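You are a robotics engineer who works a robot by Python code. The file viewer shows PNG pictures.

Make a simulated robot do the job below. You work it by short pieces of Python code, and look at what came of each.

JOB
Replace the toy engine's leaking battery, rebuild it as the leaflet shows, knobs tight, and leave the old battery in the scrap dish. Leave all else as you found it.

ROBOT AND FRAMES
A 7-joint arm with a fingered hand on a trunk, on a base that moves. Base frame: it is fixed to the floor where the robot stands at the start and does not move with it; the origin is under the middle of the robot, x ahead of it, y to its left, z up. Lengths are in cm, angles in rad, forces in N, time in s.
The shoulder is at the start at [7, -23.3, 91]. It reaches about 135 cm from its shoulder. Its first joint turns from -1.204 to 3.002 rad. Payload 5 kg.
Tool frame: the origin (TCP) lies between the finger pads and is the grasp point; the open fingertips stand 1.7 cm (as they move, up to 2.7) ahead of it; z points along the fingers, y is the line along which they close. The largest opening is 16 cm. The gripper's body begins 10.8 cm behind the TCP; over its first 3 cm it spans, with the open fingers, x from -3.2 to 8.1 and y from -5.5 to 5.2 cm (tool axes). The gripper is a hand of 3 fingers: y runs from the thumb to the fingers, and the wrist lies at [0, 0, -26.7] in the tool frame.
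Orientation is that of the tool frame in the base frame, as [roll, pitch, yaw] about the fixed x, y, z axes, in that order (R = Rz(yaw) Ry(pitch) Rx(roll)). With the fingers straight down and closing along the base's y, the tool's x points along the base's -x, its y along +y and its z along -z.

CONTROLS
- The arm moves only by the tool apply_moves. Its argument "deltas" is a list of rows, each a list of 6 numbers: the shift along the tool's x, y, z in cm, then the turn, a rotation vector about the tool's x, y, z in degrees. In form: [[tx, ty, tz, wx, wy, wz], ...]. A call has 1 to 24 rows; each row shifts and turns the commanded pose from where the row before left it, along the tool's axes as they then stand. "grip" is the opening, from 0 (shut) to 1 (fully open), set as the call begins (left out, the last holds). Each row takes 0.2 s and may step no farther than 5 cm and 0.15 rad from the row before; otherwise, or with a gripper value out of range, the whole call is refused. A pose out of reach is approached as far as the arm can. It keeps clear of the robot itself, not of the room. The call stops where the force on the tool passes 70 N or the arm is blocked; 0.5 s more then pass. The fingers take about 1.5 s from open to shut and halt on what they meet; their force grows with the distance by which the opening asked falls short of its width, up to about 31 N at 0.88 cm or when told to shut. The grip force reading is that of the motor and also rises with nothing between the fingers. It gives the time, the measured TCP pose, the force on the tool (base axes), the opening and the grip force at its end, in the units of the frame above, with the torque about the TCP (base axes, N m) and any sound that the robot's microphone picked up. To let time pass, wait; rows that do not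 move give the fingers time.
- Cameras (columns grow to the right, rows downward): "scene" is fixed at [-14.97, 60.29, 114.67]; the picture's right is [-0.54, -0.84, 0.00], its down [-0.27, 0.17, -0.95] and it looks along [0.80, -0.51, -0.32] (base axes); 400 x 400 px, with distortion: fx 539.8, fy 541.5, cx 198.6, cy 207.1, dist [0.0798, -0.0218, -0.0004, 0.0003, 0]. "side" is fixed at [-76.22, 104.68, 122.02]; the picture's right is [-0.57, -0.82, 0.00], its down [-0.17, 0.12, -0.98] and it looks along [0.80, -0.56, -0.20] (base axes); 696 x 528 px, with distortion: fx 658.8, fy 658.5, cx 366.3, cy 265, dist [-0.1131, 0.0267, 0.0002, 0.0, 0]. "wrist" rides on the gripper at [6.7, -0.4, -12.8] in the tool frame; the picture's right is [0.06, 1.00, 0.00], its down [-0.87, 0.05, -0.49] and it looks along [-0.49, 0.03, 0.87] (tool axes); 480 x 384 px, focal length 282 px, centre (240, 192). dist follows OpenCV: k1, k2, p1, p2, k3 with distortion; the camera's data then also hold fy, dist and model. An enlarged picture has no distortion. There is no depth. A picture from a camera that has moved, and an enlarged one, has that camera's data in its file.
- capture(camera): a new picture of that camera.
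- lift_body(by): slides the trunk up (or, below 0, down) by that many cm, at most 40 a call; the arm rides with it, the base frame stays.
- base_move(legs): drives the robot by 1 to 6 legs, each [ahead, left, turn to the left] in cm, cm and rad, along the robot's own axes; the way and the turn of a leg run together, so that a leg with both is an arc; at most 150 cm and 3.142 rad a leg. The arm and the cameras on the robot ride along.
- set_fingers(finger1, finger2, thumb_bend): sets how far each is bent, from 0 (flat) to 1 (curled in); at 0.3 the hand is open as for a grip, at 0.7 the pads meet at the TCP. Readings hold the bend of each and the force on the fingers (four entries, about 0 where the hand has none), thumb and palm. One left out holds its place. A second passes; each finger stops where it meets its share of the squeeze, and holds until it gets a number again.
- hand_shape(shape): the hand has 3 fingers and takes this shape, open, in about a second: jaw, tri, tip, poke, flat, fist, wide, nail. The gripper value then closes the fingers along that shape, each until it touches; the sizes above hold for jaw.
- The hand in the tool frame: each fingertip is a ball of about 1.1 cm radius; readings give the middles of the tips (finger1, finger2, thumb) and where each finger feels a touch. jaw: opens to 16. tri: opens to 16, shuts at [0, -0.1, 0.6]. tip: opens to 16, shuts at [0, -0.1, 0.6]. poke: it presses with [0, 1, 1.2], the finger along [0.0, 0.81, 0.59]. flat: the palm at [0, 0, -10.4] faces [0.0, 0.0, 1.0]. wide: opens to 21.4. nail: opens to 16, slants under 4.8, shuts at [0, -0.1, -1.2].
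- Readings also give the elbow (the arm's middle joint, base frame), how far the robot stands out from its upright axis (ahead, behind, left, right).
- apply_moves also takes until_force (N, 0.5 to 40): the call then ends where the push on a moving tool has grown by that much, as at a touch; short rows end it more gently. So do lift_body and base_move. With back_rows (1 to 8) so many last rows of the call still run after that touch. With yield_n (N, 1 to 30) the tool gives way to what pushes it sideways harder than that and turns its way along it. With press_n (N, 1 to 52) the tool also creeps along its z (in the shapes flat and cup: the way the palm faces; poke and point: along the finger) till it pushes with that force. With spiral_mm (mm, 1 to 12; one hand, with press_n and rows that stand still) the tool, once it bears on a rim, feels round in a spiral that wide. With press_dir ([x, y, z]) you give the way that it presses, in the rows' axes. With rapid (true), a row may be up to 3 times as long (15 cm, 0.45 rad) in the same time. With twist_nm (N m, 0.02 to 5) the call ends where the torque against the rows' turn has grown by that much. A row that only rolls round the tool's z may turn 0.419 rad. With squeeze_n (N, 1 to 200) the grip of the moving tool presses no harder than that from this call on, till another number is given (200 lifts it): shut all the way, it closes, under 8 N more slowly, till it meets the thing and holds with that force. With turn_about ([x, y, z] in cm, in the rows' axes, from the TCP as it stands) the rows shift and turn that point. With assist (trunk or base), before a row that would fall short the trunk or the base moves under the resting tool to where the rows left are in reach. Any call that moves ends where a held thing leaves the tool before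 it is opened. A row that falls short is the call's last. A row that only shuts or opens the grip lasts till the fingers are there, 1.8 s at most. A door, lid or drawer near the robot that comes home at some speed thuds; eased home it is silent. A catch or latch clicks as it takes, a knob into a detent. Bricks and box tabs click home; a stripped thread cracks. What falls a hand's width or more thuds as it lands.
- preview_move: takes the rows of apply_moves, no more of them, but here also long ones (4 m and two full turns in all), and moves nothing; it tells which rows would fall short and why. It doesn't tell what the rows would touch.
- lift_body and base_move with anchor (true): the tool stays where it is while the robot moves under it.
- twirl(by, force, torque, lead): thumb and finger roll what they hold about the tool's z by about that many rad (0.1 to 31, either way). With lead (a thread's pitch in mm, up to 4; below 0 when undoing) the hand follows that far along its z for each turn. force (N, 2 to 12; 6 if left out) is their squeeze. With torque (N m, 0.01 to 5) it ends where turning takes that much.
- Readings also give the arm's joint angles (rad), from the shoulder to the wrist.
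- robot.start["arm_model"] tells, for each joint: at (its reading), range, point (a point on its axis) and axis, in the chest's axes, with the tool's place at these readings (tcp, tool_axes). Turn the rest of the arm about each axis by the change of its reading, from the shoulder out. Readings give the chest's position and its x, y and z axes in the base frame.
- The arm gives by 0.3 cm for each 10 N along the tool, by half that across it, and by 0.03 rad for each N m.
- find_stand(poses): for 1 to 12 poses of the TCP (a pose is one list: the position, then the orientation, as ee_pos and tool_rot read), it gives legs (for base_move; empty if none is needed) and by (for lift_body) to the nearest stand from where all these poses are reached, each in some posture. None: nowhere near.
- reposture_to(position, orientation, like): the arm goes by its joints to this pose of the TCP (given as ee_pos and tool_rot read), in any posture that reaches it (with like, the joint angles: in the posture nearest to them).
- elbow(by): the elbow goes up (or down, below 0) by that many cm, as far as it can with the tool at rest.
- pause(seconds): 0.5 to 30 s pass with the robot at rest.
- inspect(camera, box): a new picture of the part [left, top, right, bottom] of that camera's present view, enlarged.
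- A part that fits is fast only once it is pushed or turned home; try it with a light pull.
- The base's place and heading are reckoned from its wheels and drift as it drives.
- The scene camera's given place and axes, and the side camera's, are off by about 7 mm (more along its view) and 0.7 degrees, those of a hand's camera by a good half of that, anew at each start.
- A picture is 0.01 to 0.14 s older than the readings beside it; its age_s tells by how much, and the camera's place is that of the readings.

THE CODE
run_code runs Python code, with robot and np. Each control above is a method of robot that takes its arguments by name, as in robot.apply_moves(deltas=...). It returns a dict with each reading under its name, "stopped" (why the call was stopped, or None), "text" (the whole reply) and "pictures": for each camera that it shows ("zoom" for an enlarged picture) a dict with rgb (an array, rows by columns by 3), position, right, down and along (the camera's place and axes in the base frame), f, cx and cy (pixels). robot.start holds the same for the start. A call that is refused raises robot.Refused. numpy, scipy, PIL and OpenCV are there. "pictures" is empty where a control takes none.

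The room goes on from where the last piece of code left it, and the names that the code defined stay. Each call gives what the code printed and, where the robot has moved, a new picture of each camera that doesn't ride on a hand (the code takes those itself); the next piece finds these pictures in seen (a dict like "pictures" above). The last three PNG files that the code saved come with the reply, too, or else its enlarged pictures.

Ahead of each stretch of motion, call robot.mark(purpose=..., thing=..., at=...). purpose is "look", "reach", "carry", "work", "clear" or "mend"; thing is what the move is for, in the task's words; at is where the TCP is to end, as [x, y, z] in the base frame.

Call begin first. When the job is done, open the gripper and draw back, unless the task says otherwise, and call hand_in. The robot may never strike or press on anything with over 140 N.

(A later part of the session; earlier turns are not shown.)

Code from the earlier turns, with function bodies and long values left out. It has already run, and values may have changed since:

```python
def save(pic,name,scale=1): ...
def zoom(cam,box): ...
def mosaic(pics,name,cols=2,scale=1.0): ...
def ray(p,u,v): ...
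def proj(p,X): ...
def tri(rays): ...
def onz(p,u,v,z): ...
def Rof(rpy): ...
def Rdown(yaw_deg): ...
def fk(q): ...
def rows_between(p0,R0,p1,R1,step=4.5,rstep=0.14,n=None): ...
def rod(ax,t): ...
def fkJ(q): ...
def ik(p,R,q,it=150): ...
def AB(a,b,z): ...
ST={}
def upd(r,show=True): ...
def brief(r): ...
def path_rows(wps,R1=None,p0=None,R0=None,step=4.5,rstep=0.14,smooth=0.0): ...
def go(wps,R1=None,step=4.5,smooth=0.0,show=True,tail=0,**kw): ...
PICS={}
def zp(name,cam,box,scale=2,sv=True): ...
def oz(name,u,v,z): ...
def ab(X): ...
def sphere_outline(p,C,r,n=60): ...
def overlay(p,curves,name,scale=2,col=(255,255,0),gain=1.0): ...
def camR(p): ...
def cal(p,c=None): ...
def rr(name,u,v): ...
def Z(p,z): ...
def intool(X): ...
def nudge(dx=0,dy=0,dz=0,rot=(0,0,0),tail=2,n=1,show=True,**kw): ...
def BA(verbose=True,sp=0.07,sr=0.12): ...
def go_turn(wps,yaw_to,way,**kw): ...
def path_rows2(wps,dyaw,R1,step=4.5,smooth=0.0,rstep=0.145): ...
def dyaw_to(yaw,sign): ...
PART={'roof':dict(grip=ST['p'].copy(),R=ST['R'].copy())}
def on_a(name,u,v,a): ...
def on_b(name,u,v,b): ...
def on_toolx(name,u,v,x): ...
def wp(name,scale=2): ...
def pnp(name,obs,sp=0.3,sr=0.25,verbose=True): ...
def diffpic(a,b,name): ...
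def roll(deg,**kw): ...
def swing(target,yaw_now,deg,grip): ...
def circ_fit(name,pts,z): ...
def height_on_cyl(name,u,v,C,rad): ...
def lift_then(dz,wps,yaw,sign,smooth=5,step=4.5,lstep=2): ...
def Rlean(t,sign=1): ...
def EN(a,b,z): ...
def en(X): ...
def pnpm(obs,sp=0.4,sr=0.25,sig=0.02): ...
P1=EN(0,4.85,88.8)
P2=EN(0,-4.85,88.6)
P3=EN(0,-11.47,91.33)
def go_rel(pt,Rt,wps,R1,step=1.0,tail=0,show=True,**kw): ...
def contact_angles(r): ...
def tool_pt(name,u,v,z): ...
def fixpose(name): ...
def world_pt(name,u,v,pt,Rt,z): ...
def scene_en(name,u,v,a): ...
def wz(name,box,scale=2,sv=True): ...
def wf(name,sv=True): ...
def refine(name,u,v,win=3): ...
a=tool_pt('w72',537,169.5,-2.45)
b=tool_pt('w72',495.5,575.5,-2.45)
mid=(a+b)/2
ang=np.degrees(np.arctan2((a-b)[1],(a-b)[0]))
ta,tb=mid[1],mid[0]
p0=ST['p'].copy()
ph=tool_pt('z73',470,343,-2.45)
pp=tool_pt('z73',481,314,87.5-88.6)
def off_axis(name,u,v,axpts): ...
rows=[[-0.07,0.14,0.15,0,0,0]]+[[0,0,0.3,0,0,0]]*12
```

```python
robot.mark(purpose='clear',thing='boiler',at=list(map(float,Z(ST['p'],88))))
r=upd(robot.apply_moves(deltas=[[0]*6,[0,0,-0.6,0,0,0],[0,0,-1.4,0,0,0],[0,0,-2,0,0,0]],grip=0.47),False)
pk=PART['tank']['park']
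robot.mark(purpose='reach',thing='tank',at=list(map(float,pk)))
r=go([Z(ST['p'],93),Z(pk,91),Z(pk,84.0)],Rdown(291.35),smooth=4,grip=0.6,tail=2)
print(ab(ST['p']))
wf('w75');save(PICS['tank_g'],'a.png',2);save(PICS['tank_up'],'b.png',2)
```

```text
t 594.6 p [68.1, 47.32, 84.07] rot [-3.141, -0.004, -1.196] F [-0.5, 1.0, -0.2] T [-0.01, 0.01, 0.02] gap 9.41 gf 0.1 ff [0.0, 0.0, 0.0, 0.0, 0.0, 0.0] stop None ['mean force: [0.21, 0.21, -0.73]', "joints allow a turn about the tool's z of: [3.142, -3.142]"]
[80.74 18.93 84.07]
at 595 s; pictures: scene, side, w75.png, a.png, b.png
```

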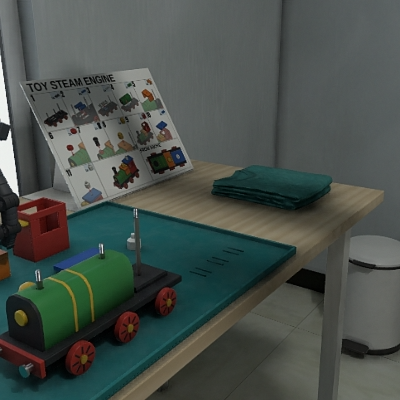

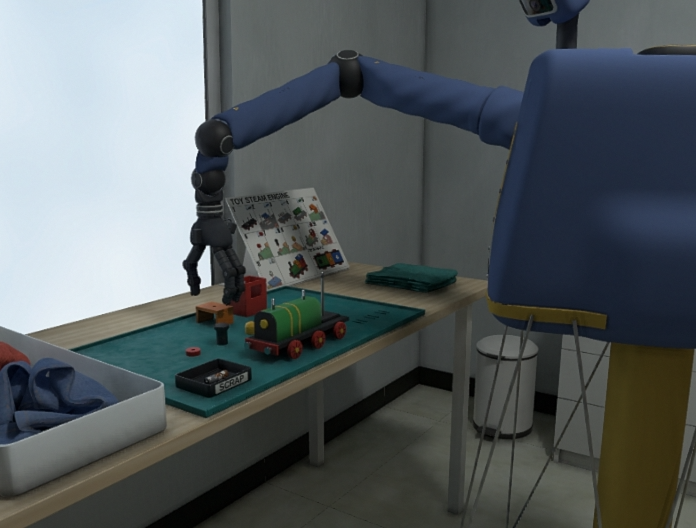

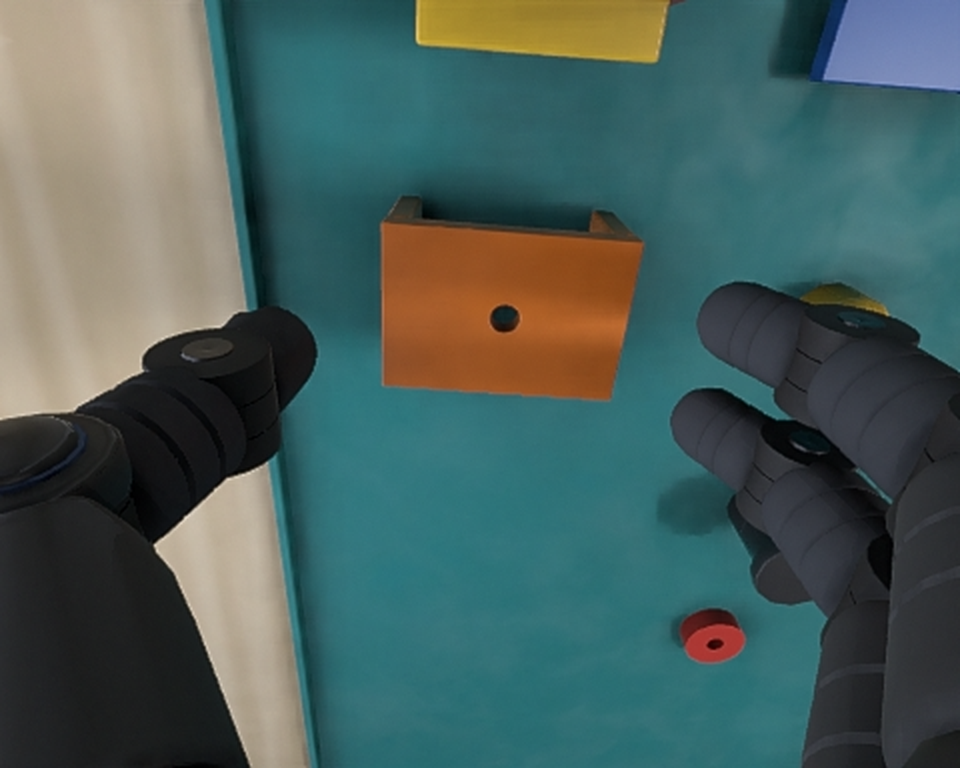

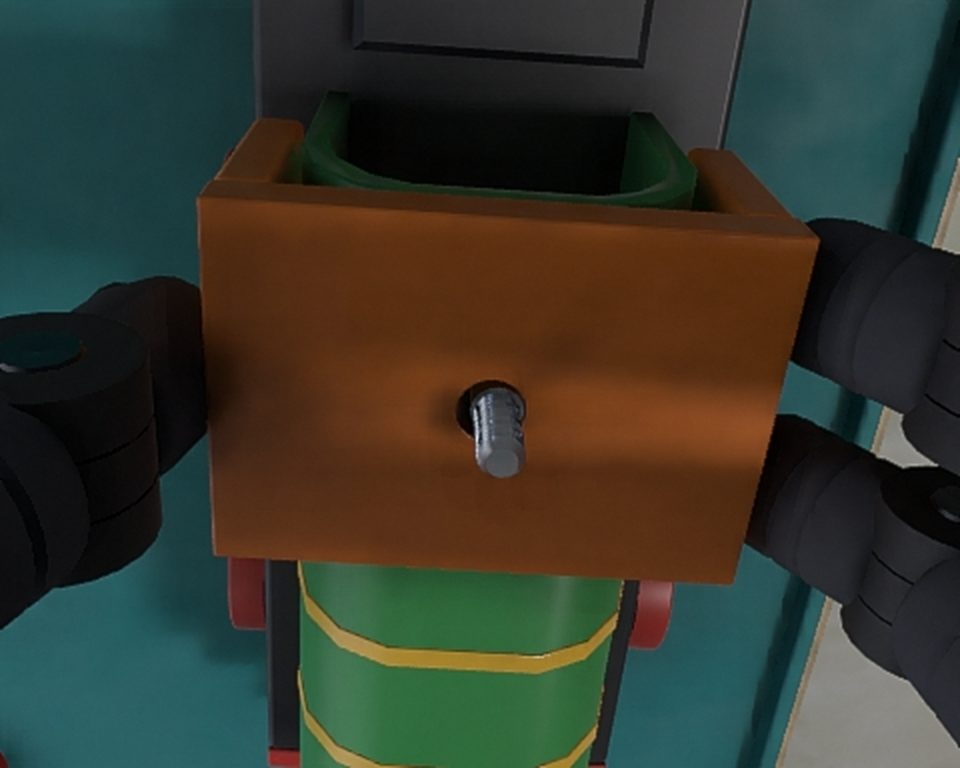

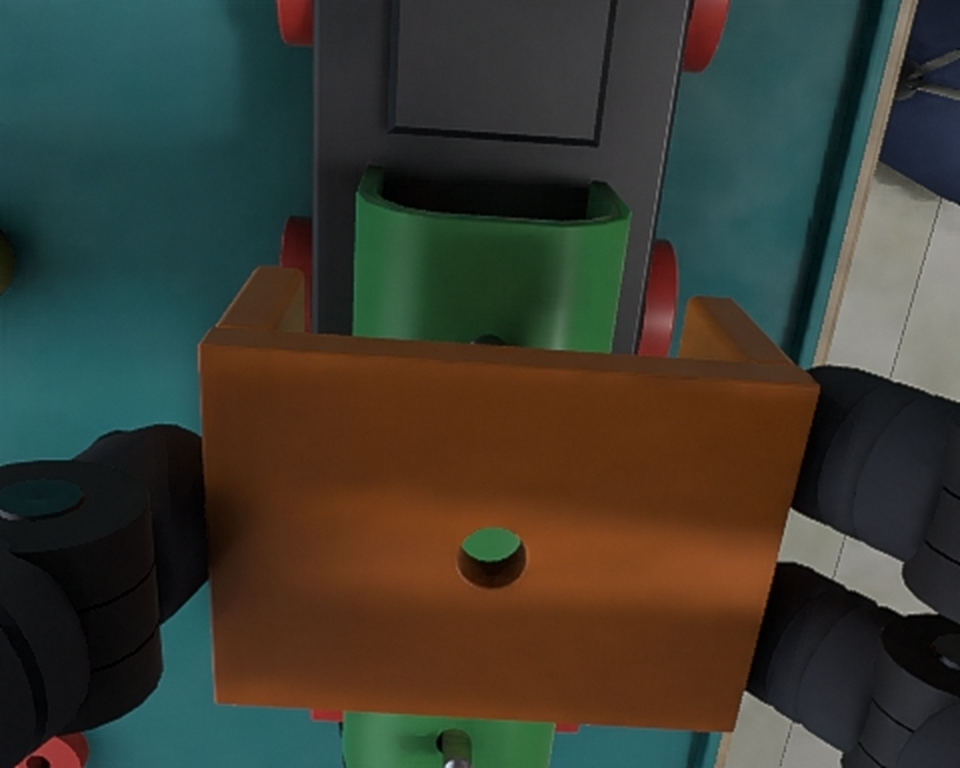

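```python
zt=ST['p'][2]-80.78
h=tool_pt('w75',504.5,318,zt);c=[tool_pt('w75',u,v,zt) for u,v in[(382,223),(642,241.5),(610.5,400),(384,385)]];print(h,np.round(c,2))
print('edge angles',np.degrees(np.arctan2(c[0][1]-c[3][1],c[0][0]-c[3][0])),np.degrees(np.arctan2(c[1][1]-c[2][1],c[1][0]-c[2][0])),np.degrees(np.arctan2(c[0][0]-c[1][0],c[1][1]-c[0][1])),np.degrees(np.arctan2(c[3][0]-c[2][0],c[2][1]-c[3][1])))
h0=tool_pt('tank_g',491.5,409,-0.67);print(h0,[np.round(tool_pt('tank_g',u,v,-0.67),2) for u,v in[(198,197),(819,239),(734,583),(215,555)]])
dz=ST['p'][2]-80.08
dx,dy=h[0],h[1]
print(dx,dy)
r=upd(robot.apply_moves(deltas=[[dx,dy,dz*0.4,0,0,0],[0,0,dz*0.4,0,0,0],[0,0,dz*0.2,0,0,0],[0]*6],grip=0.56),False)
r=upd(robot.apply_moves(deltas=[[0]*6]*2,grip=0.0,squeeze_n=12));print(ab(ST['p']),contact_angles(r))
wz('z76',[120,80,380,288])
```

```text
[0.1  0.09 3.29] [[ 2.69 -3.53  3.29]
 [ 2.65  3.76  3.29]
 [-2.54  3.79  3.29]
 [-2.46 -3.57  3.29]]
edge angles 0.41252745899277926 -0.3020613056914354 0.32122072157301657 0.6313106278005183
[ 0.07 -0.   -0.67] [array([ 2.66, -3.67, -0.67]), array([ 2.63,  3.7 , -0.67]), array([-2.54,  3.71, -0.67]), array([-2.52, -3.69, -0.67])]
0.09796077811267079 0.0948861152546363
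t 597.2 p [67.87, 46.9, 80.09] rot [3.141, 0.003, -1.203] F [-0.4, 0.2, 0.0] T [0.0, 0.03, 0.02] gap 6.88 gf 12.0 ff [5.8, 5.9, 0.1, 0.0, 11.6, 0.0] stop None ['mean force: [0.03, 0.01, 0.01]', 'touch: [[1.46, 3.7, 0.56], [-1.47, 3.67, 0.65], [0.04, -3.71, 0.37]]', "joints allow a turn about the tool's z of: [3.142, -3.142]"]
[80.37 18.62 80.09] [0.0, 6.1, -9.4]
at 597 s; pictures: scene, side, z76.png
```

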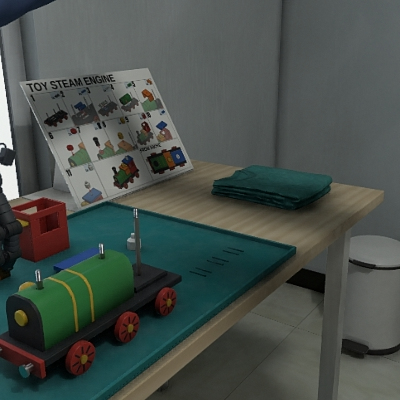

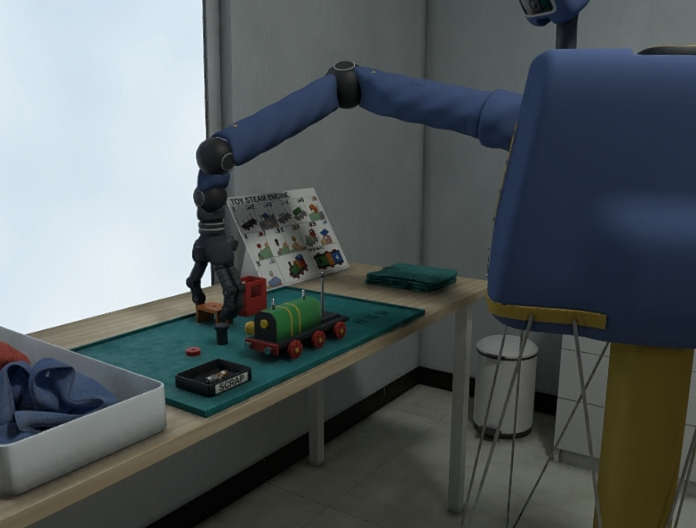

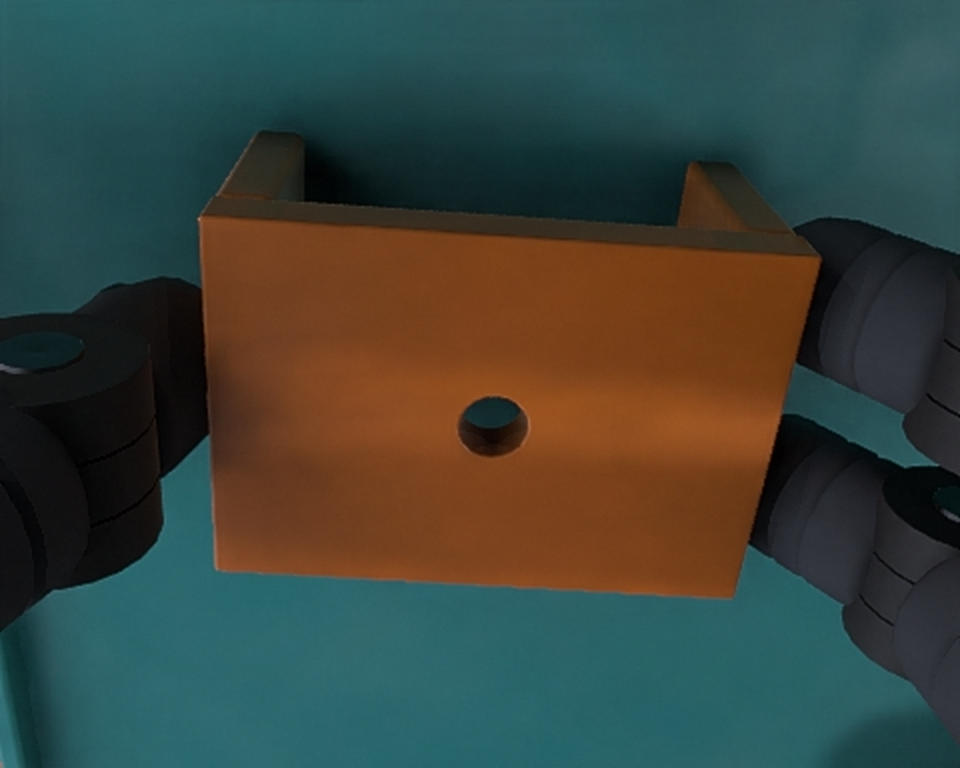

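```python
h=tool_pt('z76',493.5,426,-0.72);print(h,[np.round(tool_pt('z76',u,v,-0.72),2) for u,v in[(200,216),(821,258),(736,599),(217,571)]])
ta,tb=h[1],-4.85+h[0]
robot.mark(purpose='carry',thing='tank',at=list(map(float,EN(ta,tb,86.6))))
p0=ST['p'].copy()
rows=path_rows([p0+[0,0,1.6]],step=0.8)
ST['p']=p0+[0,0,1.6]
rows+=path_rows([Z(p0,94.3),EN(ta,tb,94.3),EN(ta,tb,91.4)],Rdown(291.35),step=3.0,smooth=3.5)
ST['p']=p0
rows+=[[0,0,1.2,0,0,0],[0,0,0.7,0,0,0]]
r=upd(robot.apply_moves(deltas=rows+[[0]*6]*2))
print(en(ST['p']))
wf('w77');wz('z77',[120,80,380,288]);zp('d77','side',[262,280,322,325])
```

```text
[-0.16  0.04 -0.72] [array([ 2.45, -3.65, -0.72]), array([ 2.41,  3.76, -0.72]), array([-2.79,  3.78, -0.72]), array([-2.77, -3.66, -0.72])]
t 601.3 p [43.26, 37.07, 89.45] rot [3.14, -0.002, -1.198] F [-0.1, 0.0, 0.4] T [0.02, 0.0, 0.0] gap 6.87 gf 11.4 ff [5.9, 5.9, 0.0, 0.0, 11.8, 0.0] stop None ['mean force: [0.01, 0.16, -0.83]', 'touch: [[1.51, 3.79, 0.7], [-1.45, 3.68, 0.6], [0.01, -3.76, 0.38]]', "joints allow a turn about the tool's z of: [2.443, -3.491]"]
[ 0.09 -4.96 89.45]
at 601 s; pictures: scene, side, w77.png, z77.png, d77.png
```

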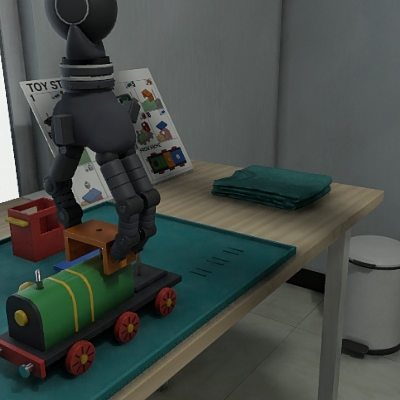

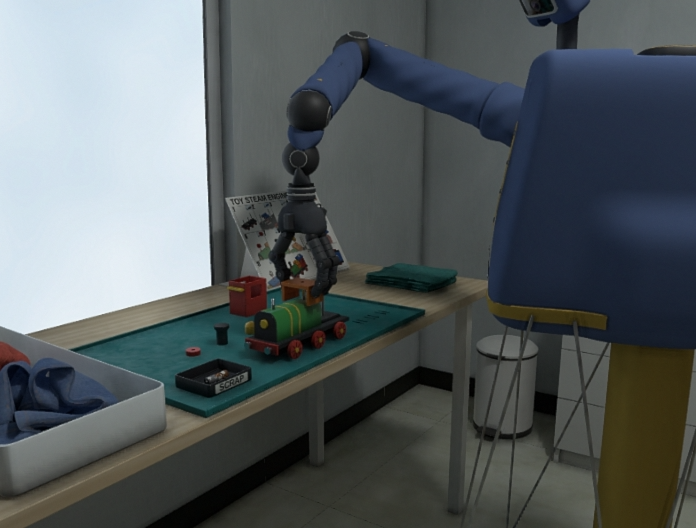

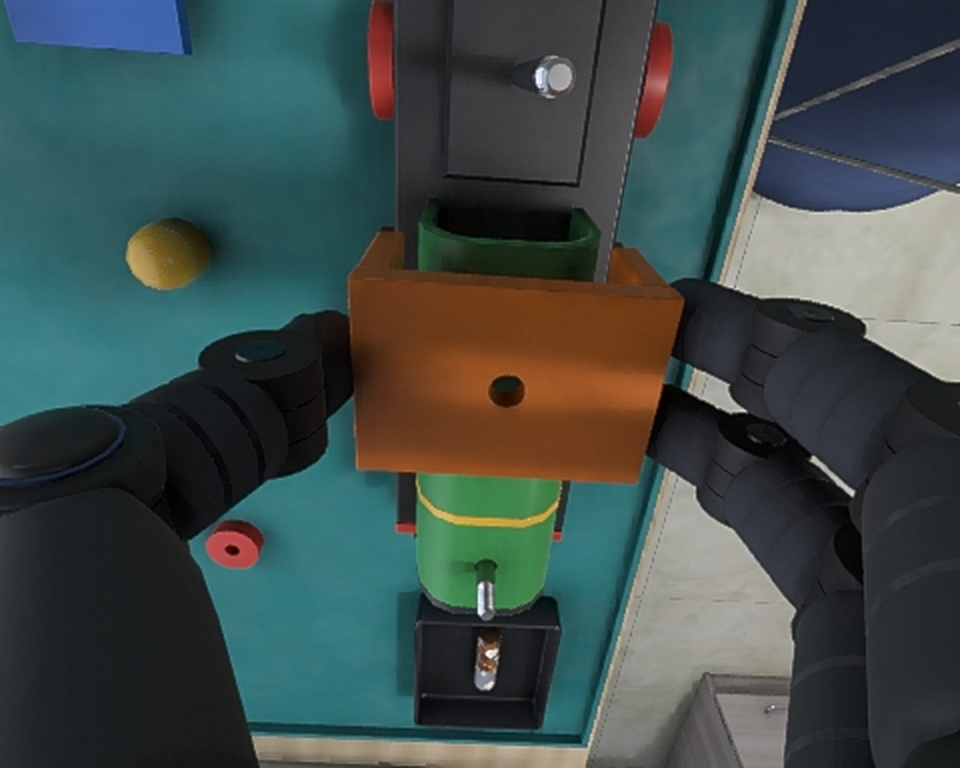

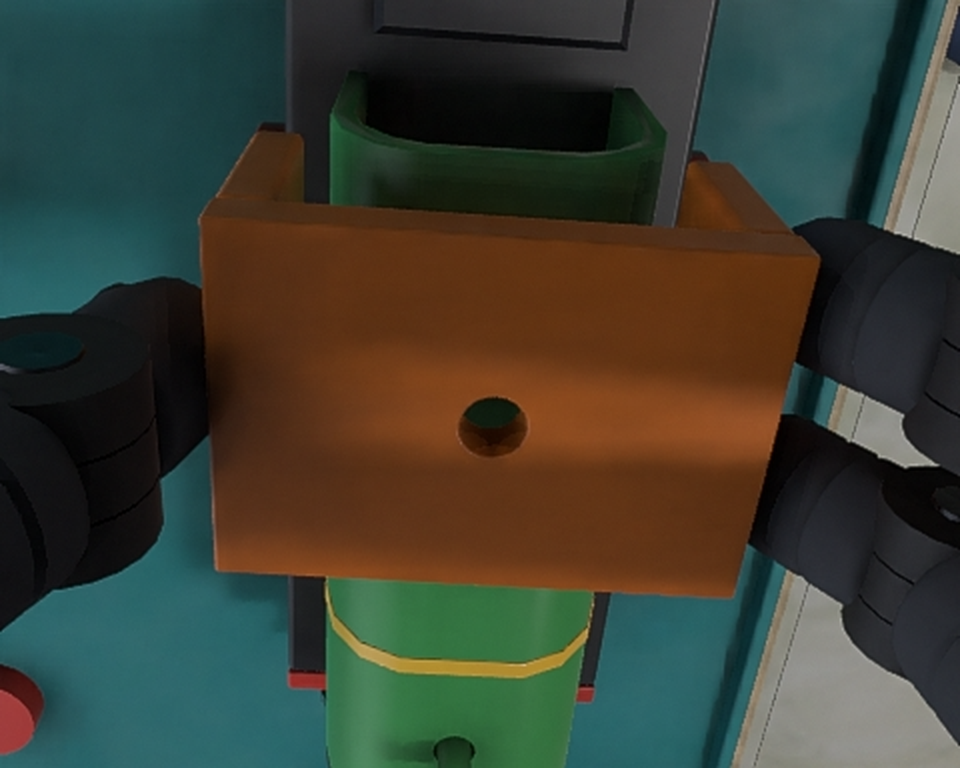

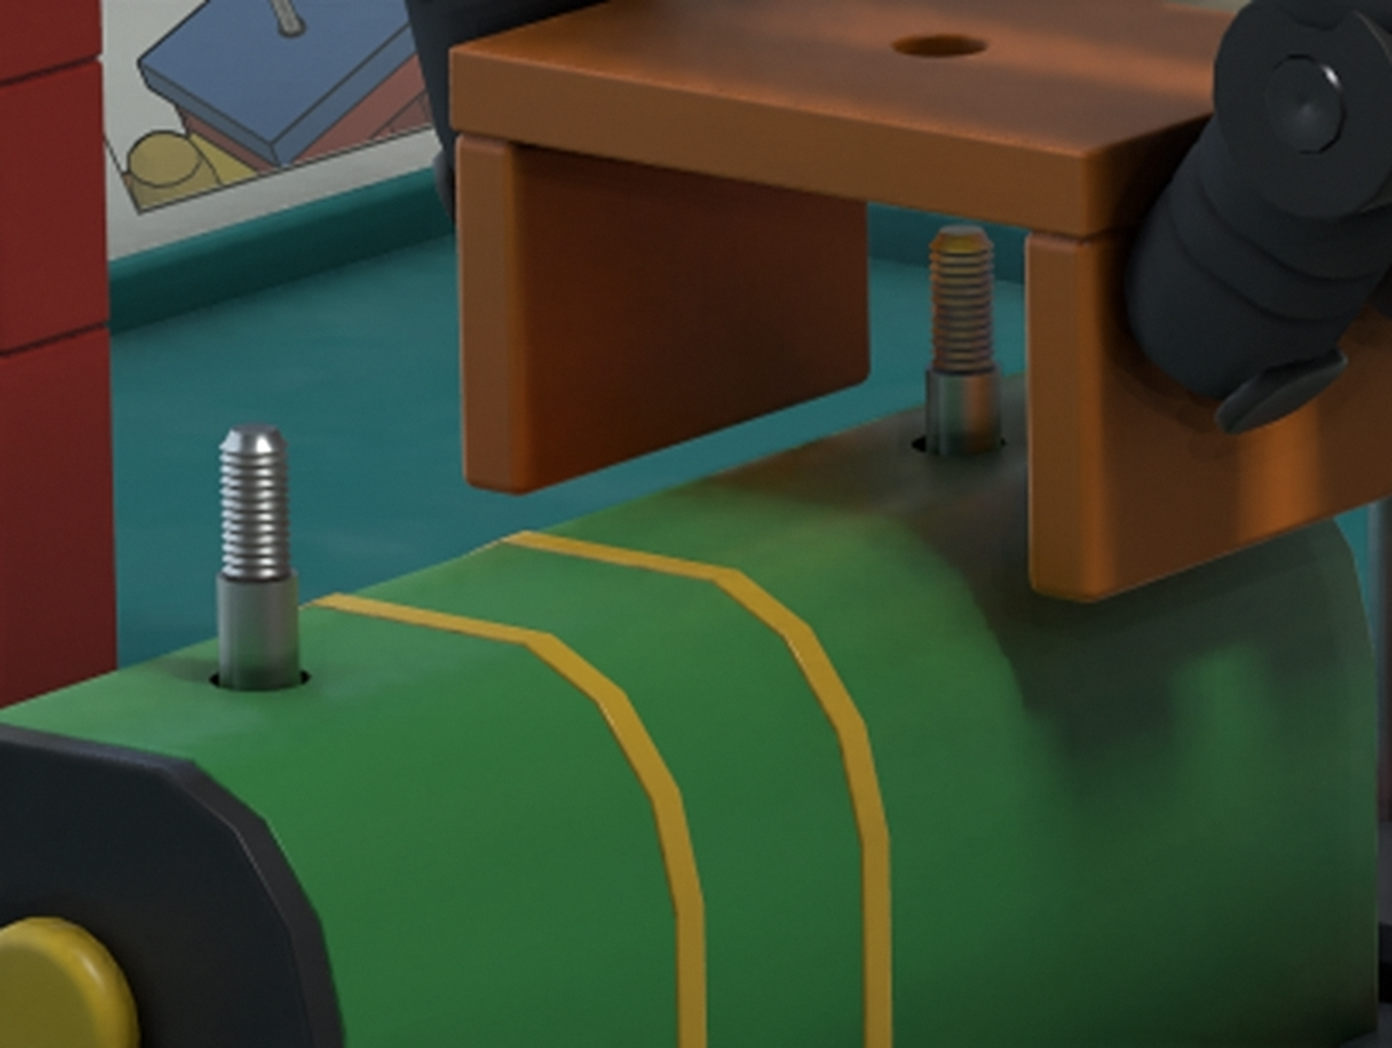

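```python
pt,Rt=pnpm([('w77',558,75,P3),('w77',486,613.5,P1)])
h=tool_pt('z77',493,426.5,-0.72);print(h)
print('post in tool',Rt.T@(P2-pt),'hole in engine',en(pt+Rt@h))
print('P3 in tool',tool_pt('w77',558,75,89.45-91.33),'P1 in tool',tool_pt('w77',486,613.5,89.45-88.8))
zp('s77','scene',[75,220,135,280])
```

```text
pnp: true [ 0.22 -4.91 89.45] read [ 0.19 -5.06 89.39] rot [0.   0.   0.01] resid [-0.  0.  0.  0.]
[-0.16  0.04 -0.72]
post in tool [-0.07  0.22  0.85] hole in engine [ 0.19 -4.75 90.17]
P3 in tool [ 6.56  0.24 -1.88] P1 in tool [-9.78  0.2   0.65]
at 601 s; pictures: s77.png
```

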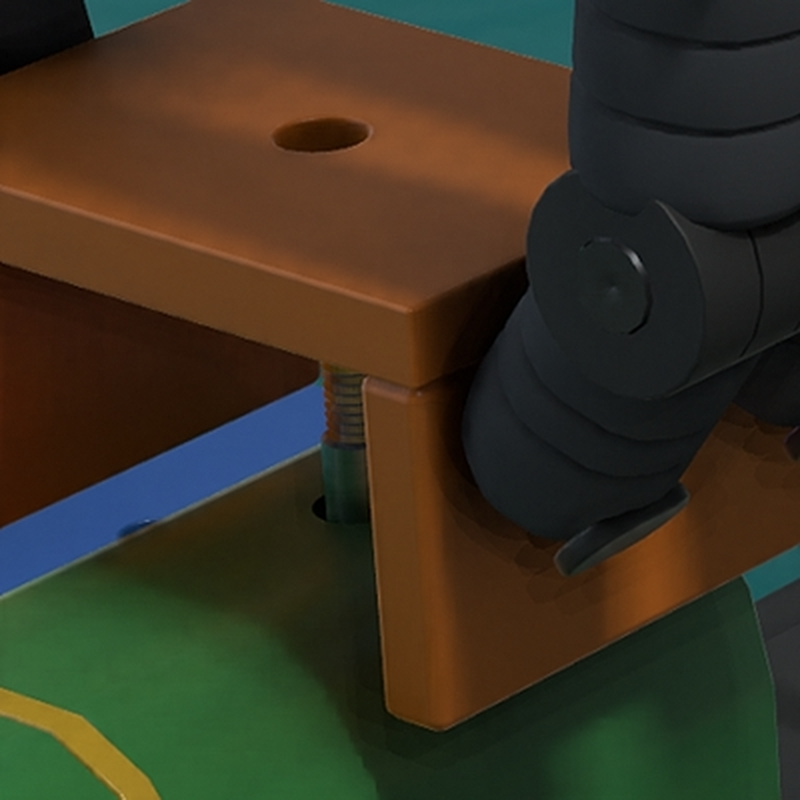

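```python
rows=[[0.05,0.16,0.2,0,0,0]]+[[0,0,0.3,0,0,0]]*10
r=upd(robot.apply_moves(deltas=rows,until_force=3.0));print(en(ST['p']))
wz('z78',[120,80,380,288]);zp('s78','scene',[0,210,170,380])
```

```text
t 603.0 p [43.18, 36.87, 88.47] rot [3.14, 0.0, -1.198] F [-0.8, 1.6, 0.6] T [0.02, 0.0, 0.0] gap 6.87 gf 12.0 ff [5.9, 5.9, 0.0, 0.1, 11.7, 0.0] stop stopped in row 6: the force on the tool changed by as much as was asked; the commanded pose now lies on the row's line, as far along as the tool got ['touch: [[1.53, 3.75, 0.62], [-1.44, 3.69, 0.63], [0.01, -3.75, 0.38]]', "joints allow a turn about the tool's z of: [2.443, -3.491]", "stopped in row 6: the force on the tool changed by as much as was asked; the commanded pose now lies on the row's line, as far along as the tool got"]
[-0.06 -5.12 88.47]
at 603 s; pictures: scene, side, z78.png, s78.png
```

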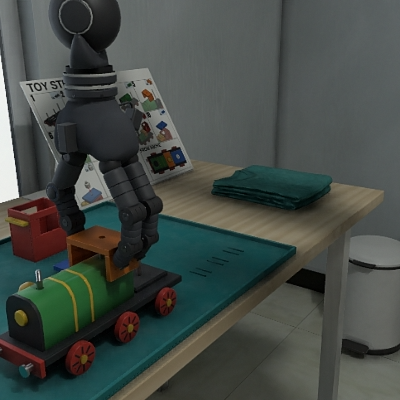

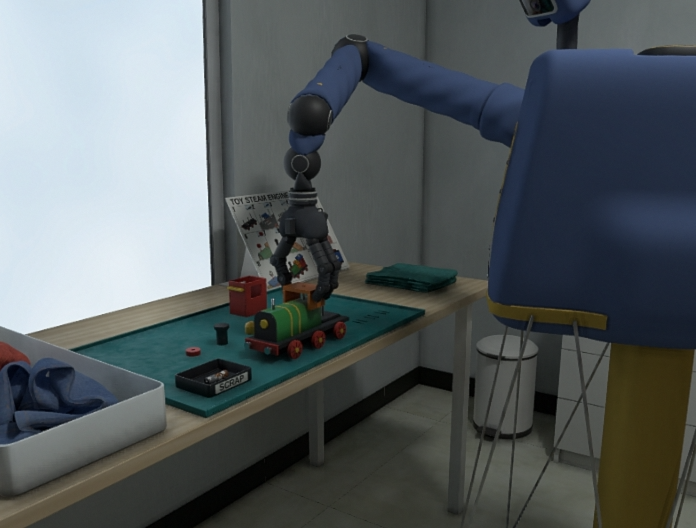

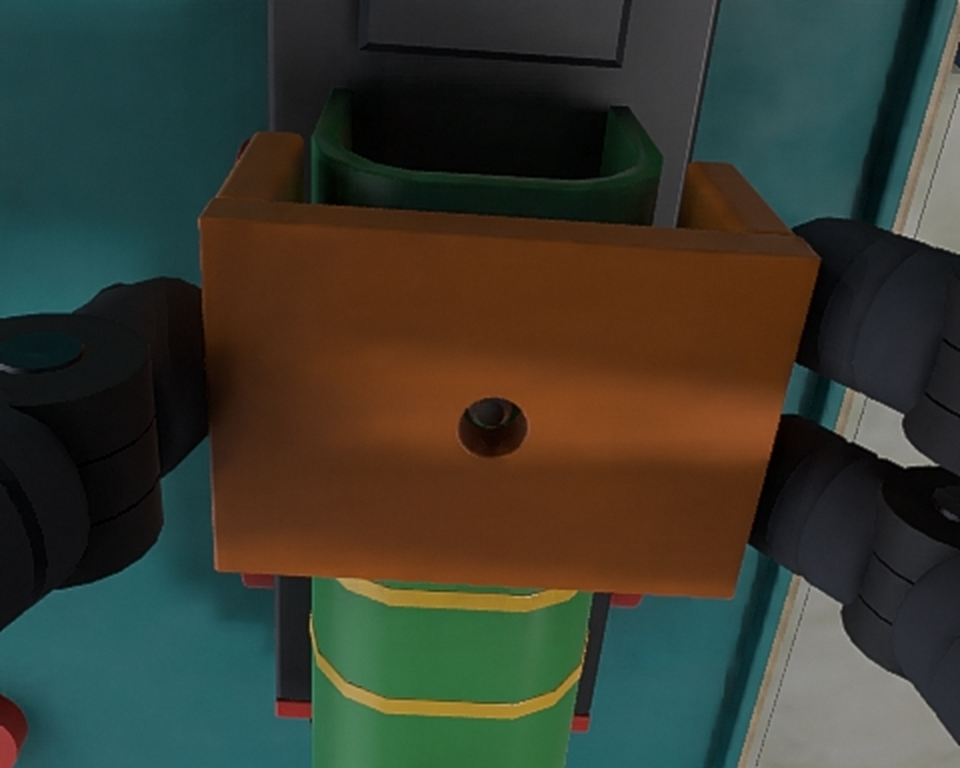

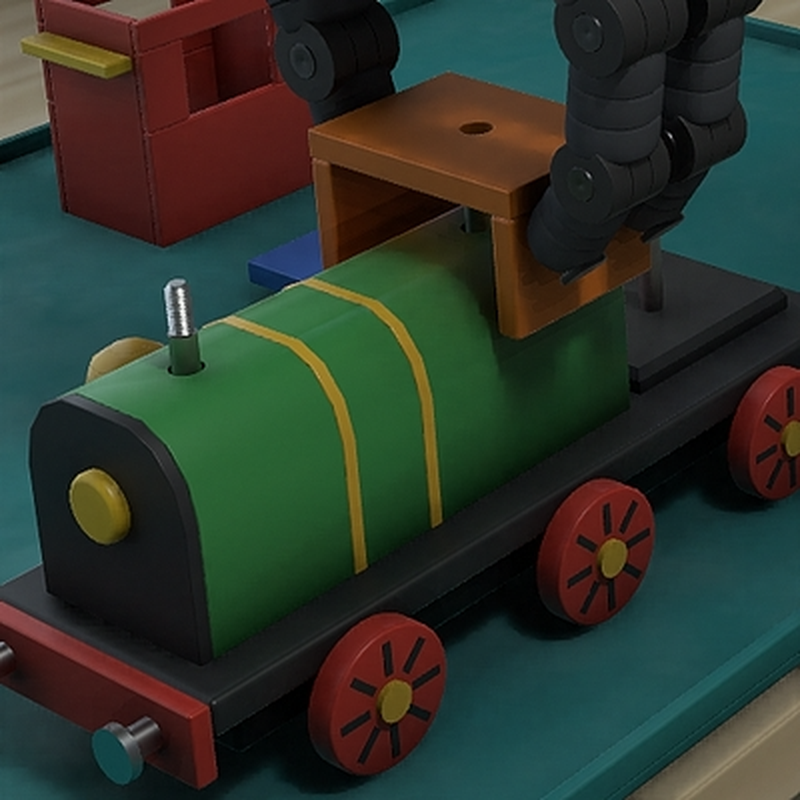

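```python
wz('z78b',[225,170,285,218]);zp('d78','side',[262,280,322,325]);wf('w78')
```

```text
at 603 s; pictures: z78b.png, d78.png, w78.png
```

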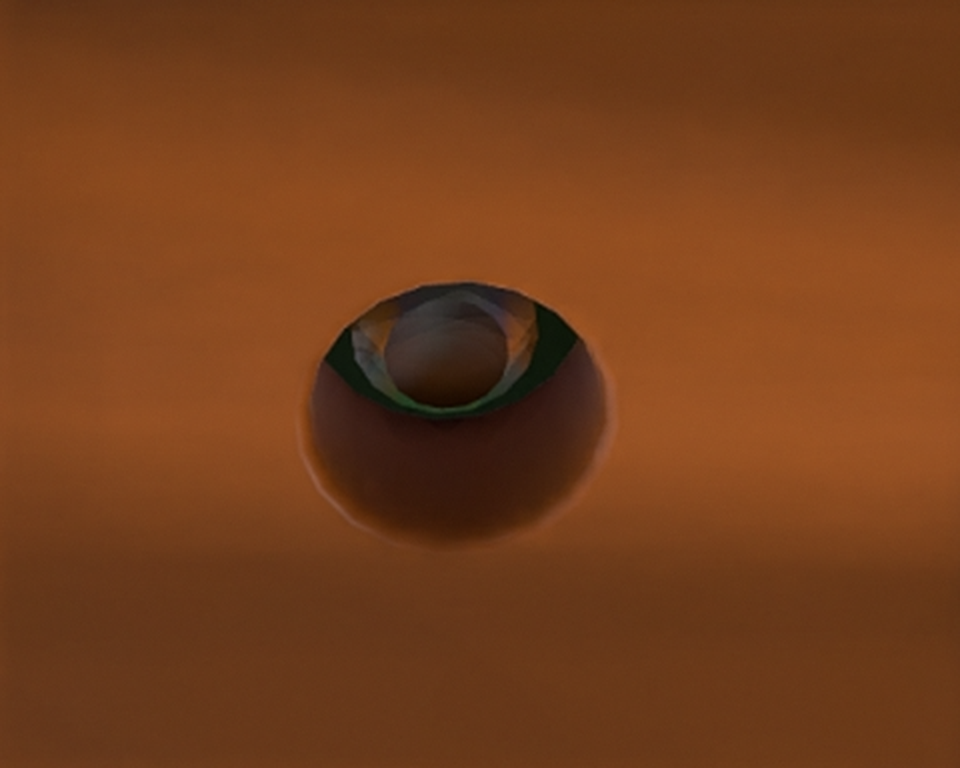

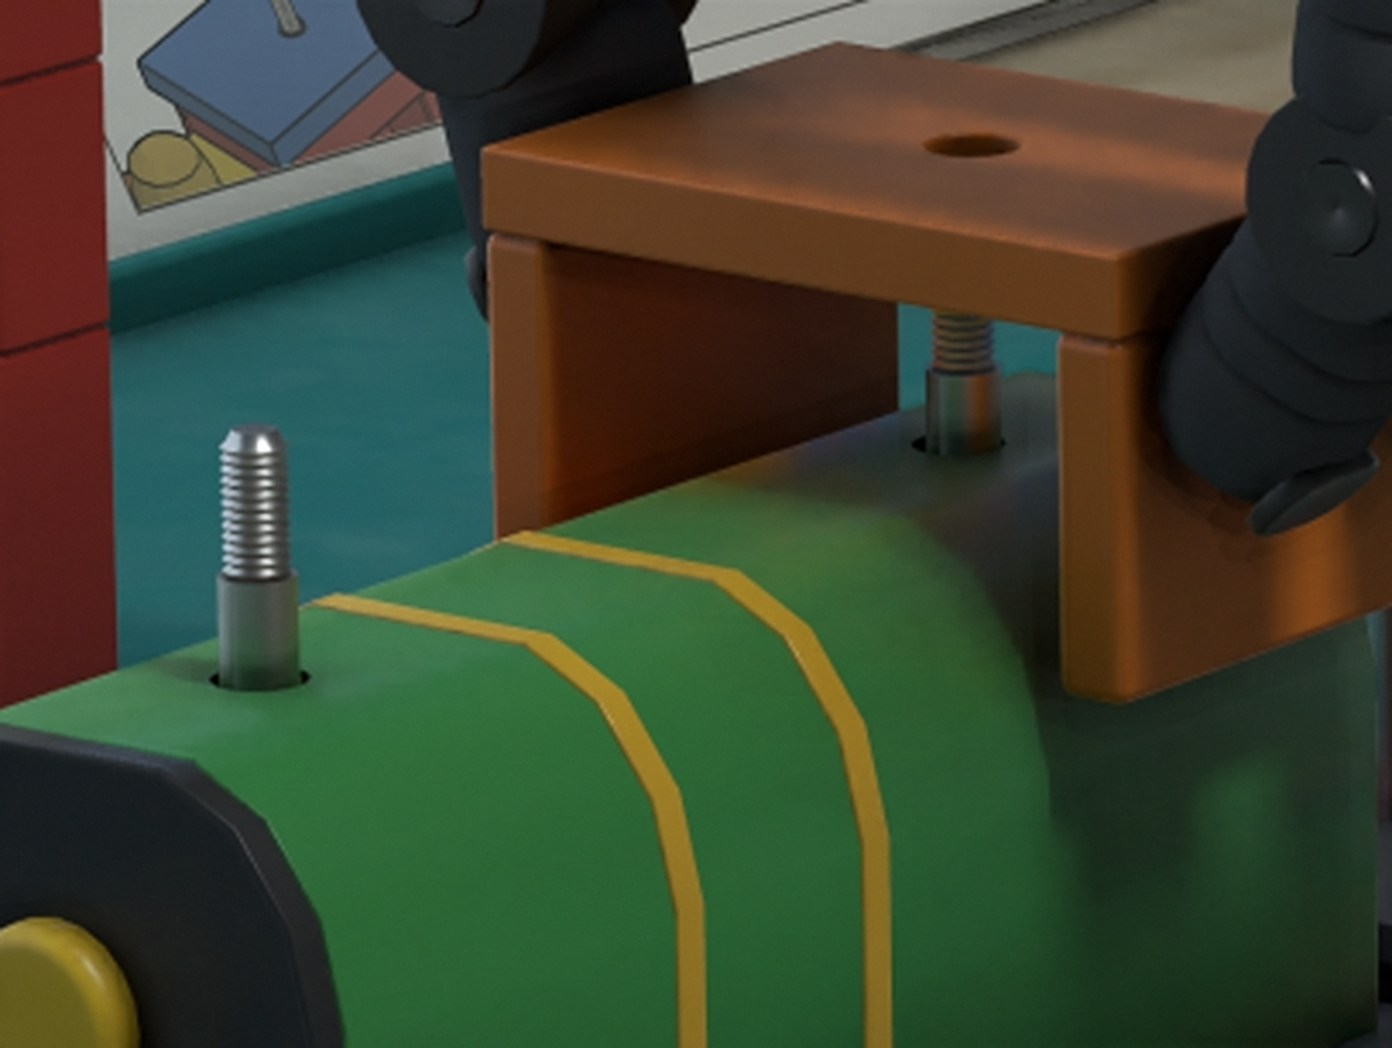

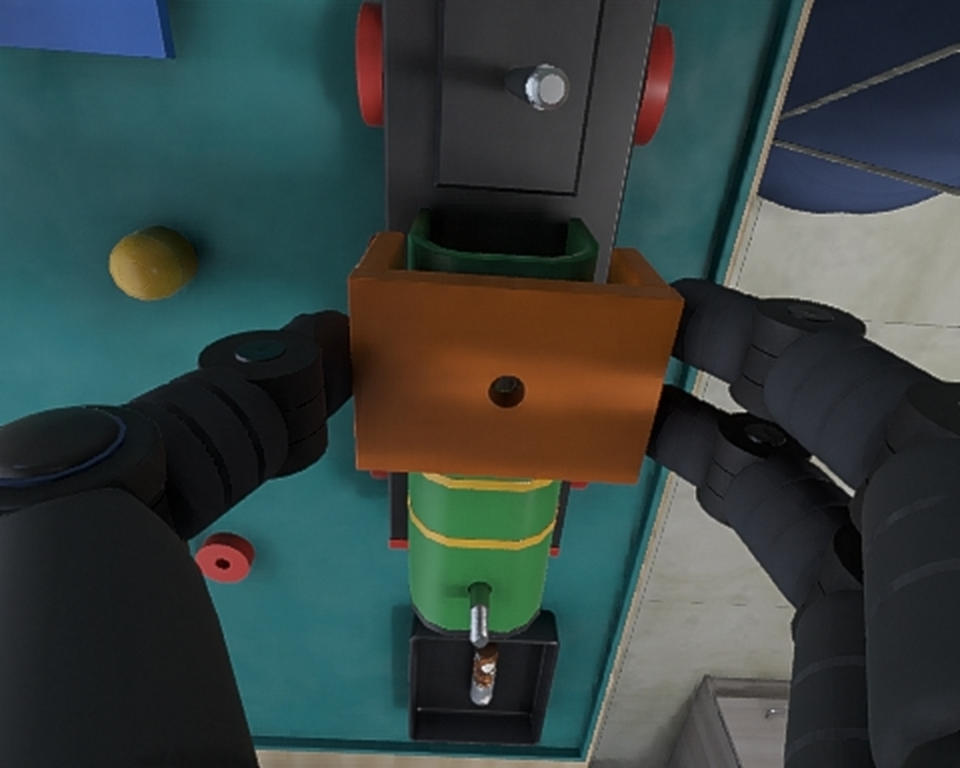

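```python
rows=[[-0.14,-0.03,0.05,0,0,0]]+[[0,0,0.25,0,0,0]]*9
r=upd(robot.apply_moves(deltas=rows,until_force=4.0));print(en(ST['p']))
wz('z79',[120,80,380,288]);zp('s79','scene',[0,210,170,380])
```

```text
t 605.6 p [43.18, 36.98, 86.55] rot [3.14, 0.0, -1.198] F [0.3, 0.4, 1.0] T [-0.01, 0.01, 0.0] gap 6.87 gf 11.6 ff [6.0, 6.0, 0.1, 0.0, 11.7, 0.0] stop stopped in row 10: the force on the tool changed by as much as was asked; the commanded pose now lies on the row's line, as far along as the tool got ['touch: [[1.53, 3.7, 0.59], [-1.47, 3.71, 0.65], [0.03, -3.72, 0.36]]', "joints allow a turn about the tool's z of: [2.443, -3.491]", "stopped in row 10: the force on the tool changed by as much as was asked; the commanded pose now lies on the row's line, as far along as the tool got"]
[-0.02 -5.01 86.55]
at 606 s; pictures: scene, side, z79.png, s79.png
```

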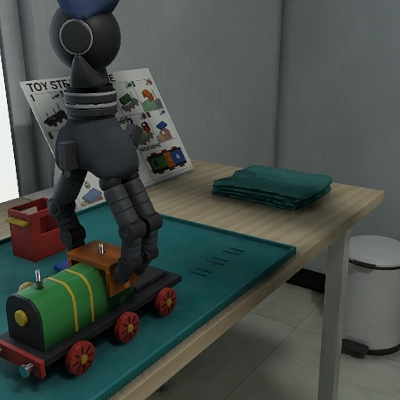

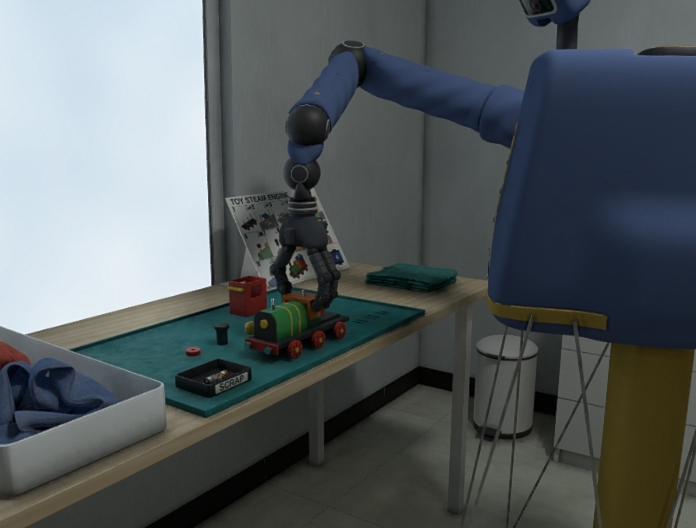

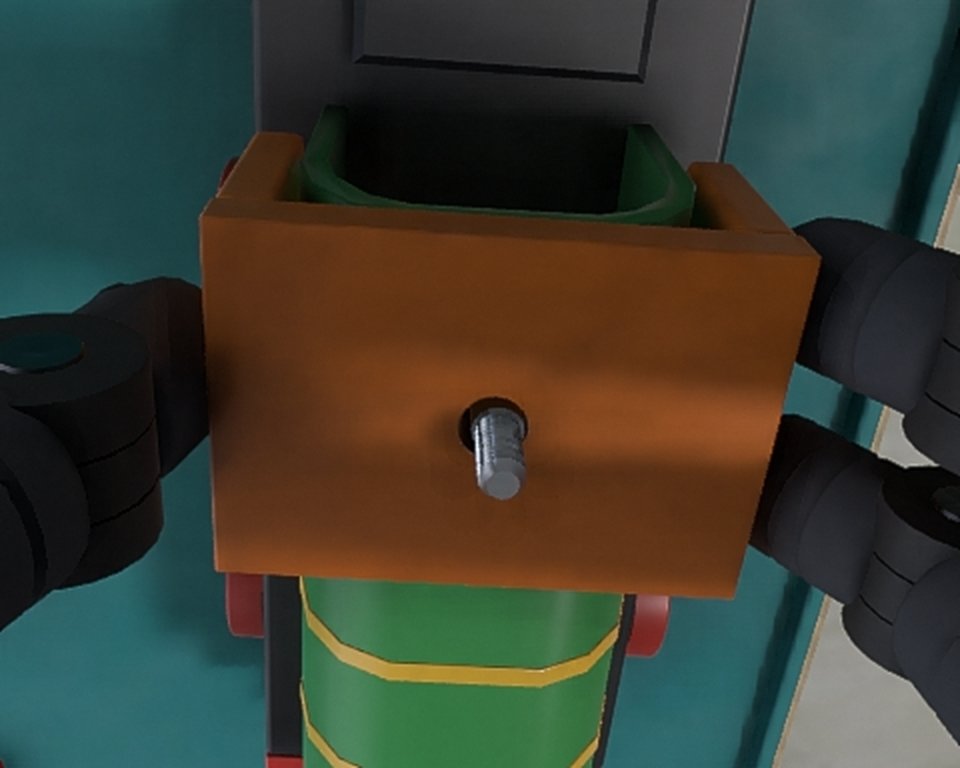

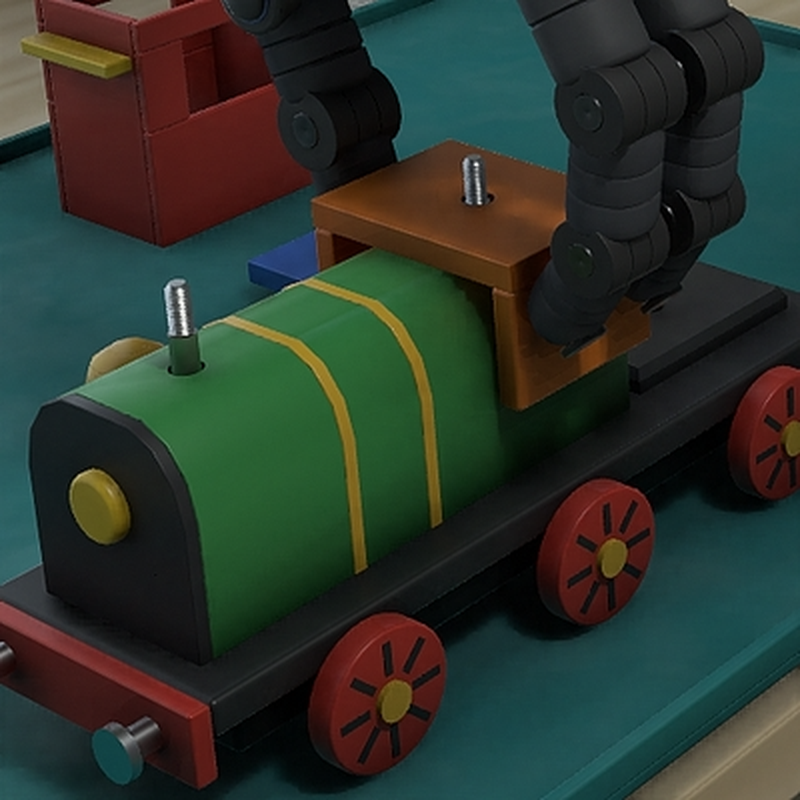

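```python
robot.mark(purpose='clear',thing='tank',at=list(map(float,ST['p'])))
r=upd(robot.hand_shape(shape='tip'),False)
pk=PART['collar']['park']
robot.mark(purpose='reach',thing='collar',at=list(map(float,pk)))
r=go([Z(ST['p'],93),EN(8,5,92.5)],Rdown(291.35),smooth=3,show=False)
r=go([Z(pk,89),Z(pk,81.5)],Rdown(291.35),smooth=4,grip=0.27,tail=2)
print(ab(ST['p']))
wz('z80',[150,100,330,244]);save(PICS['collar_g'],'a.png',2);save(PICS['collar_up'],'b.png',2)
```

```text
t 611.0 p [49.43, 59.39, 81.63] rot [-3.136, 0.004, -1.194] F [0.4, -0.4, -0.1] T [0.0, -0.02, 0.0] gap 4.54 gf 1.2 ff [0.1, 0.1, 0.0, 0.0, 0.1, 0.0] stop None ['mean force: [-0.08, -0.09, -0.27]', "joints allow a turn about the tool's z of: [2.793, -3.491]"]
[67.82 37.02 81.63]
at 611 s; pictures: scene, side, z80.png, a.png, b.png
```

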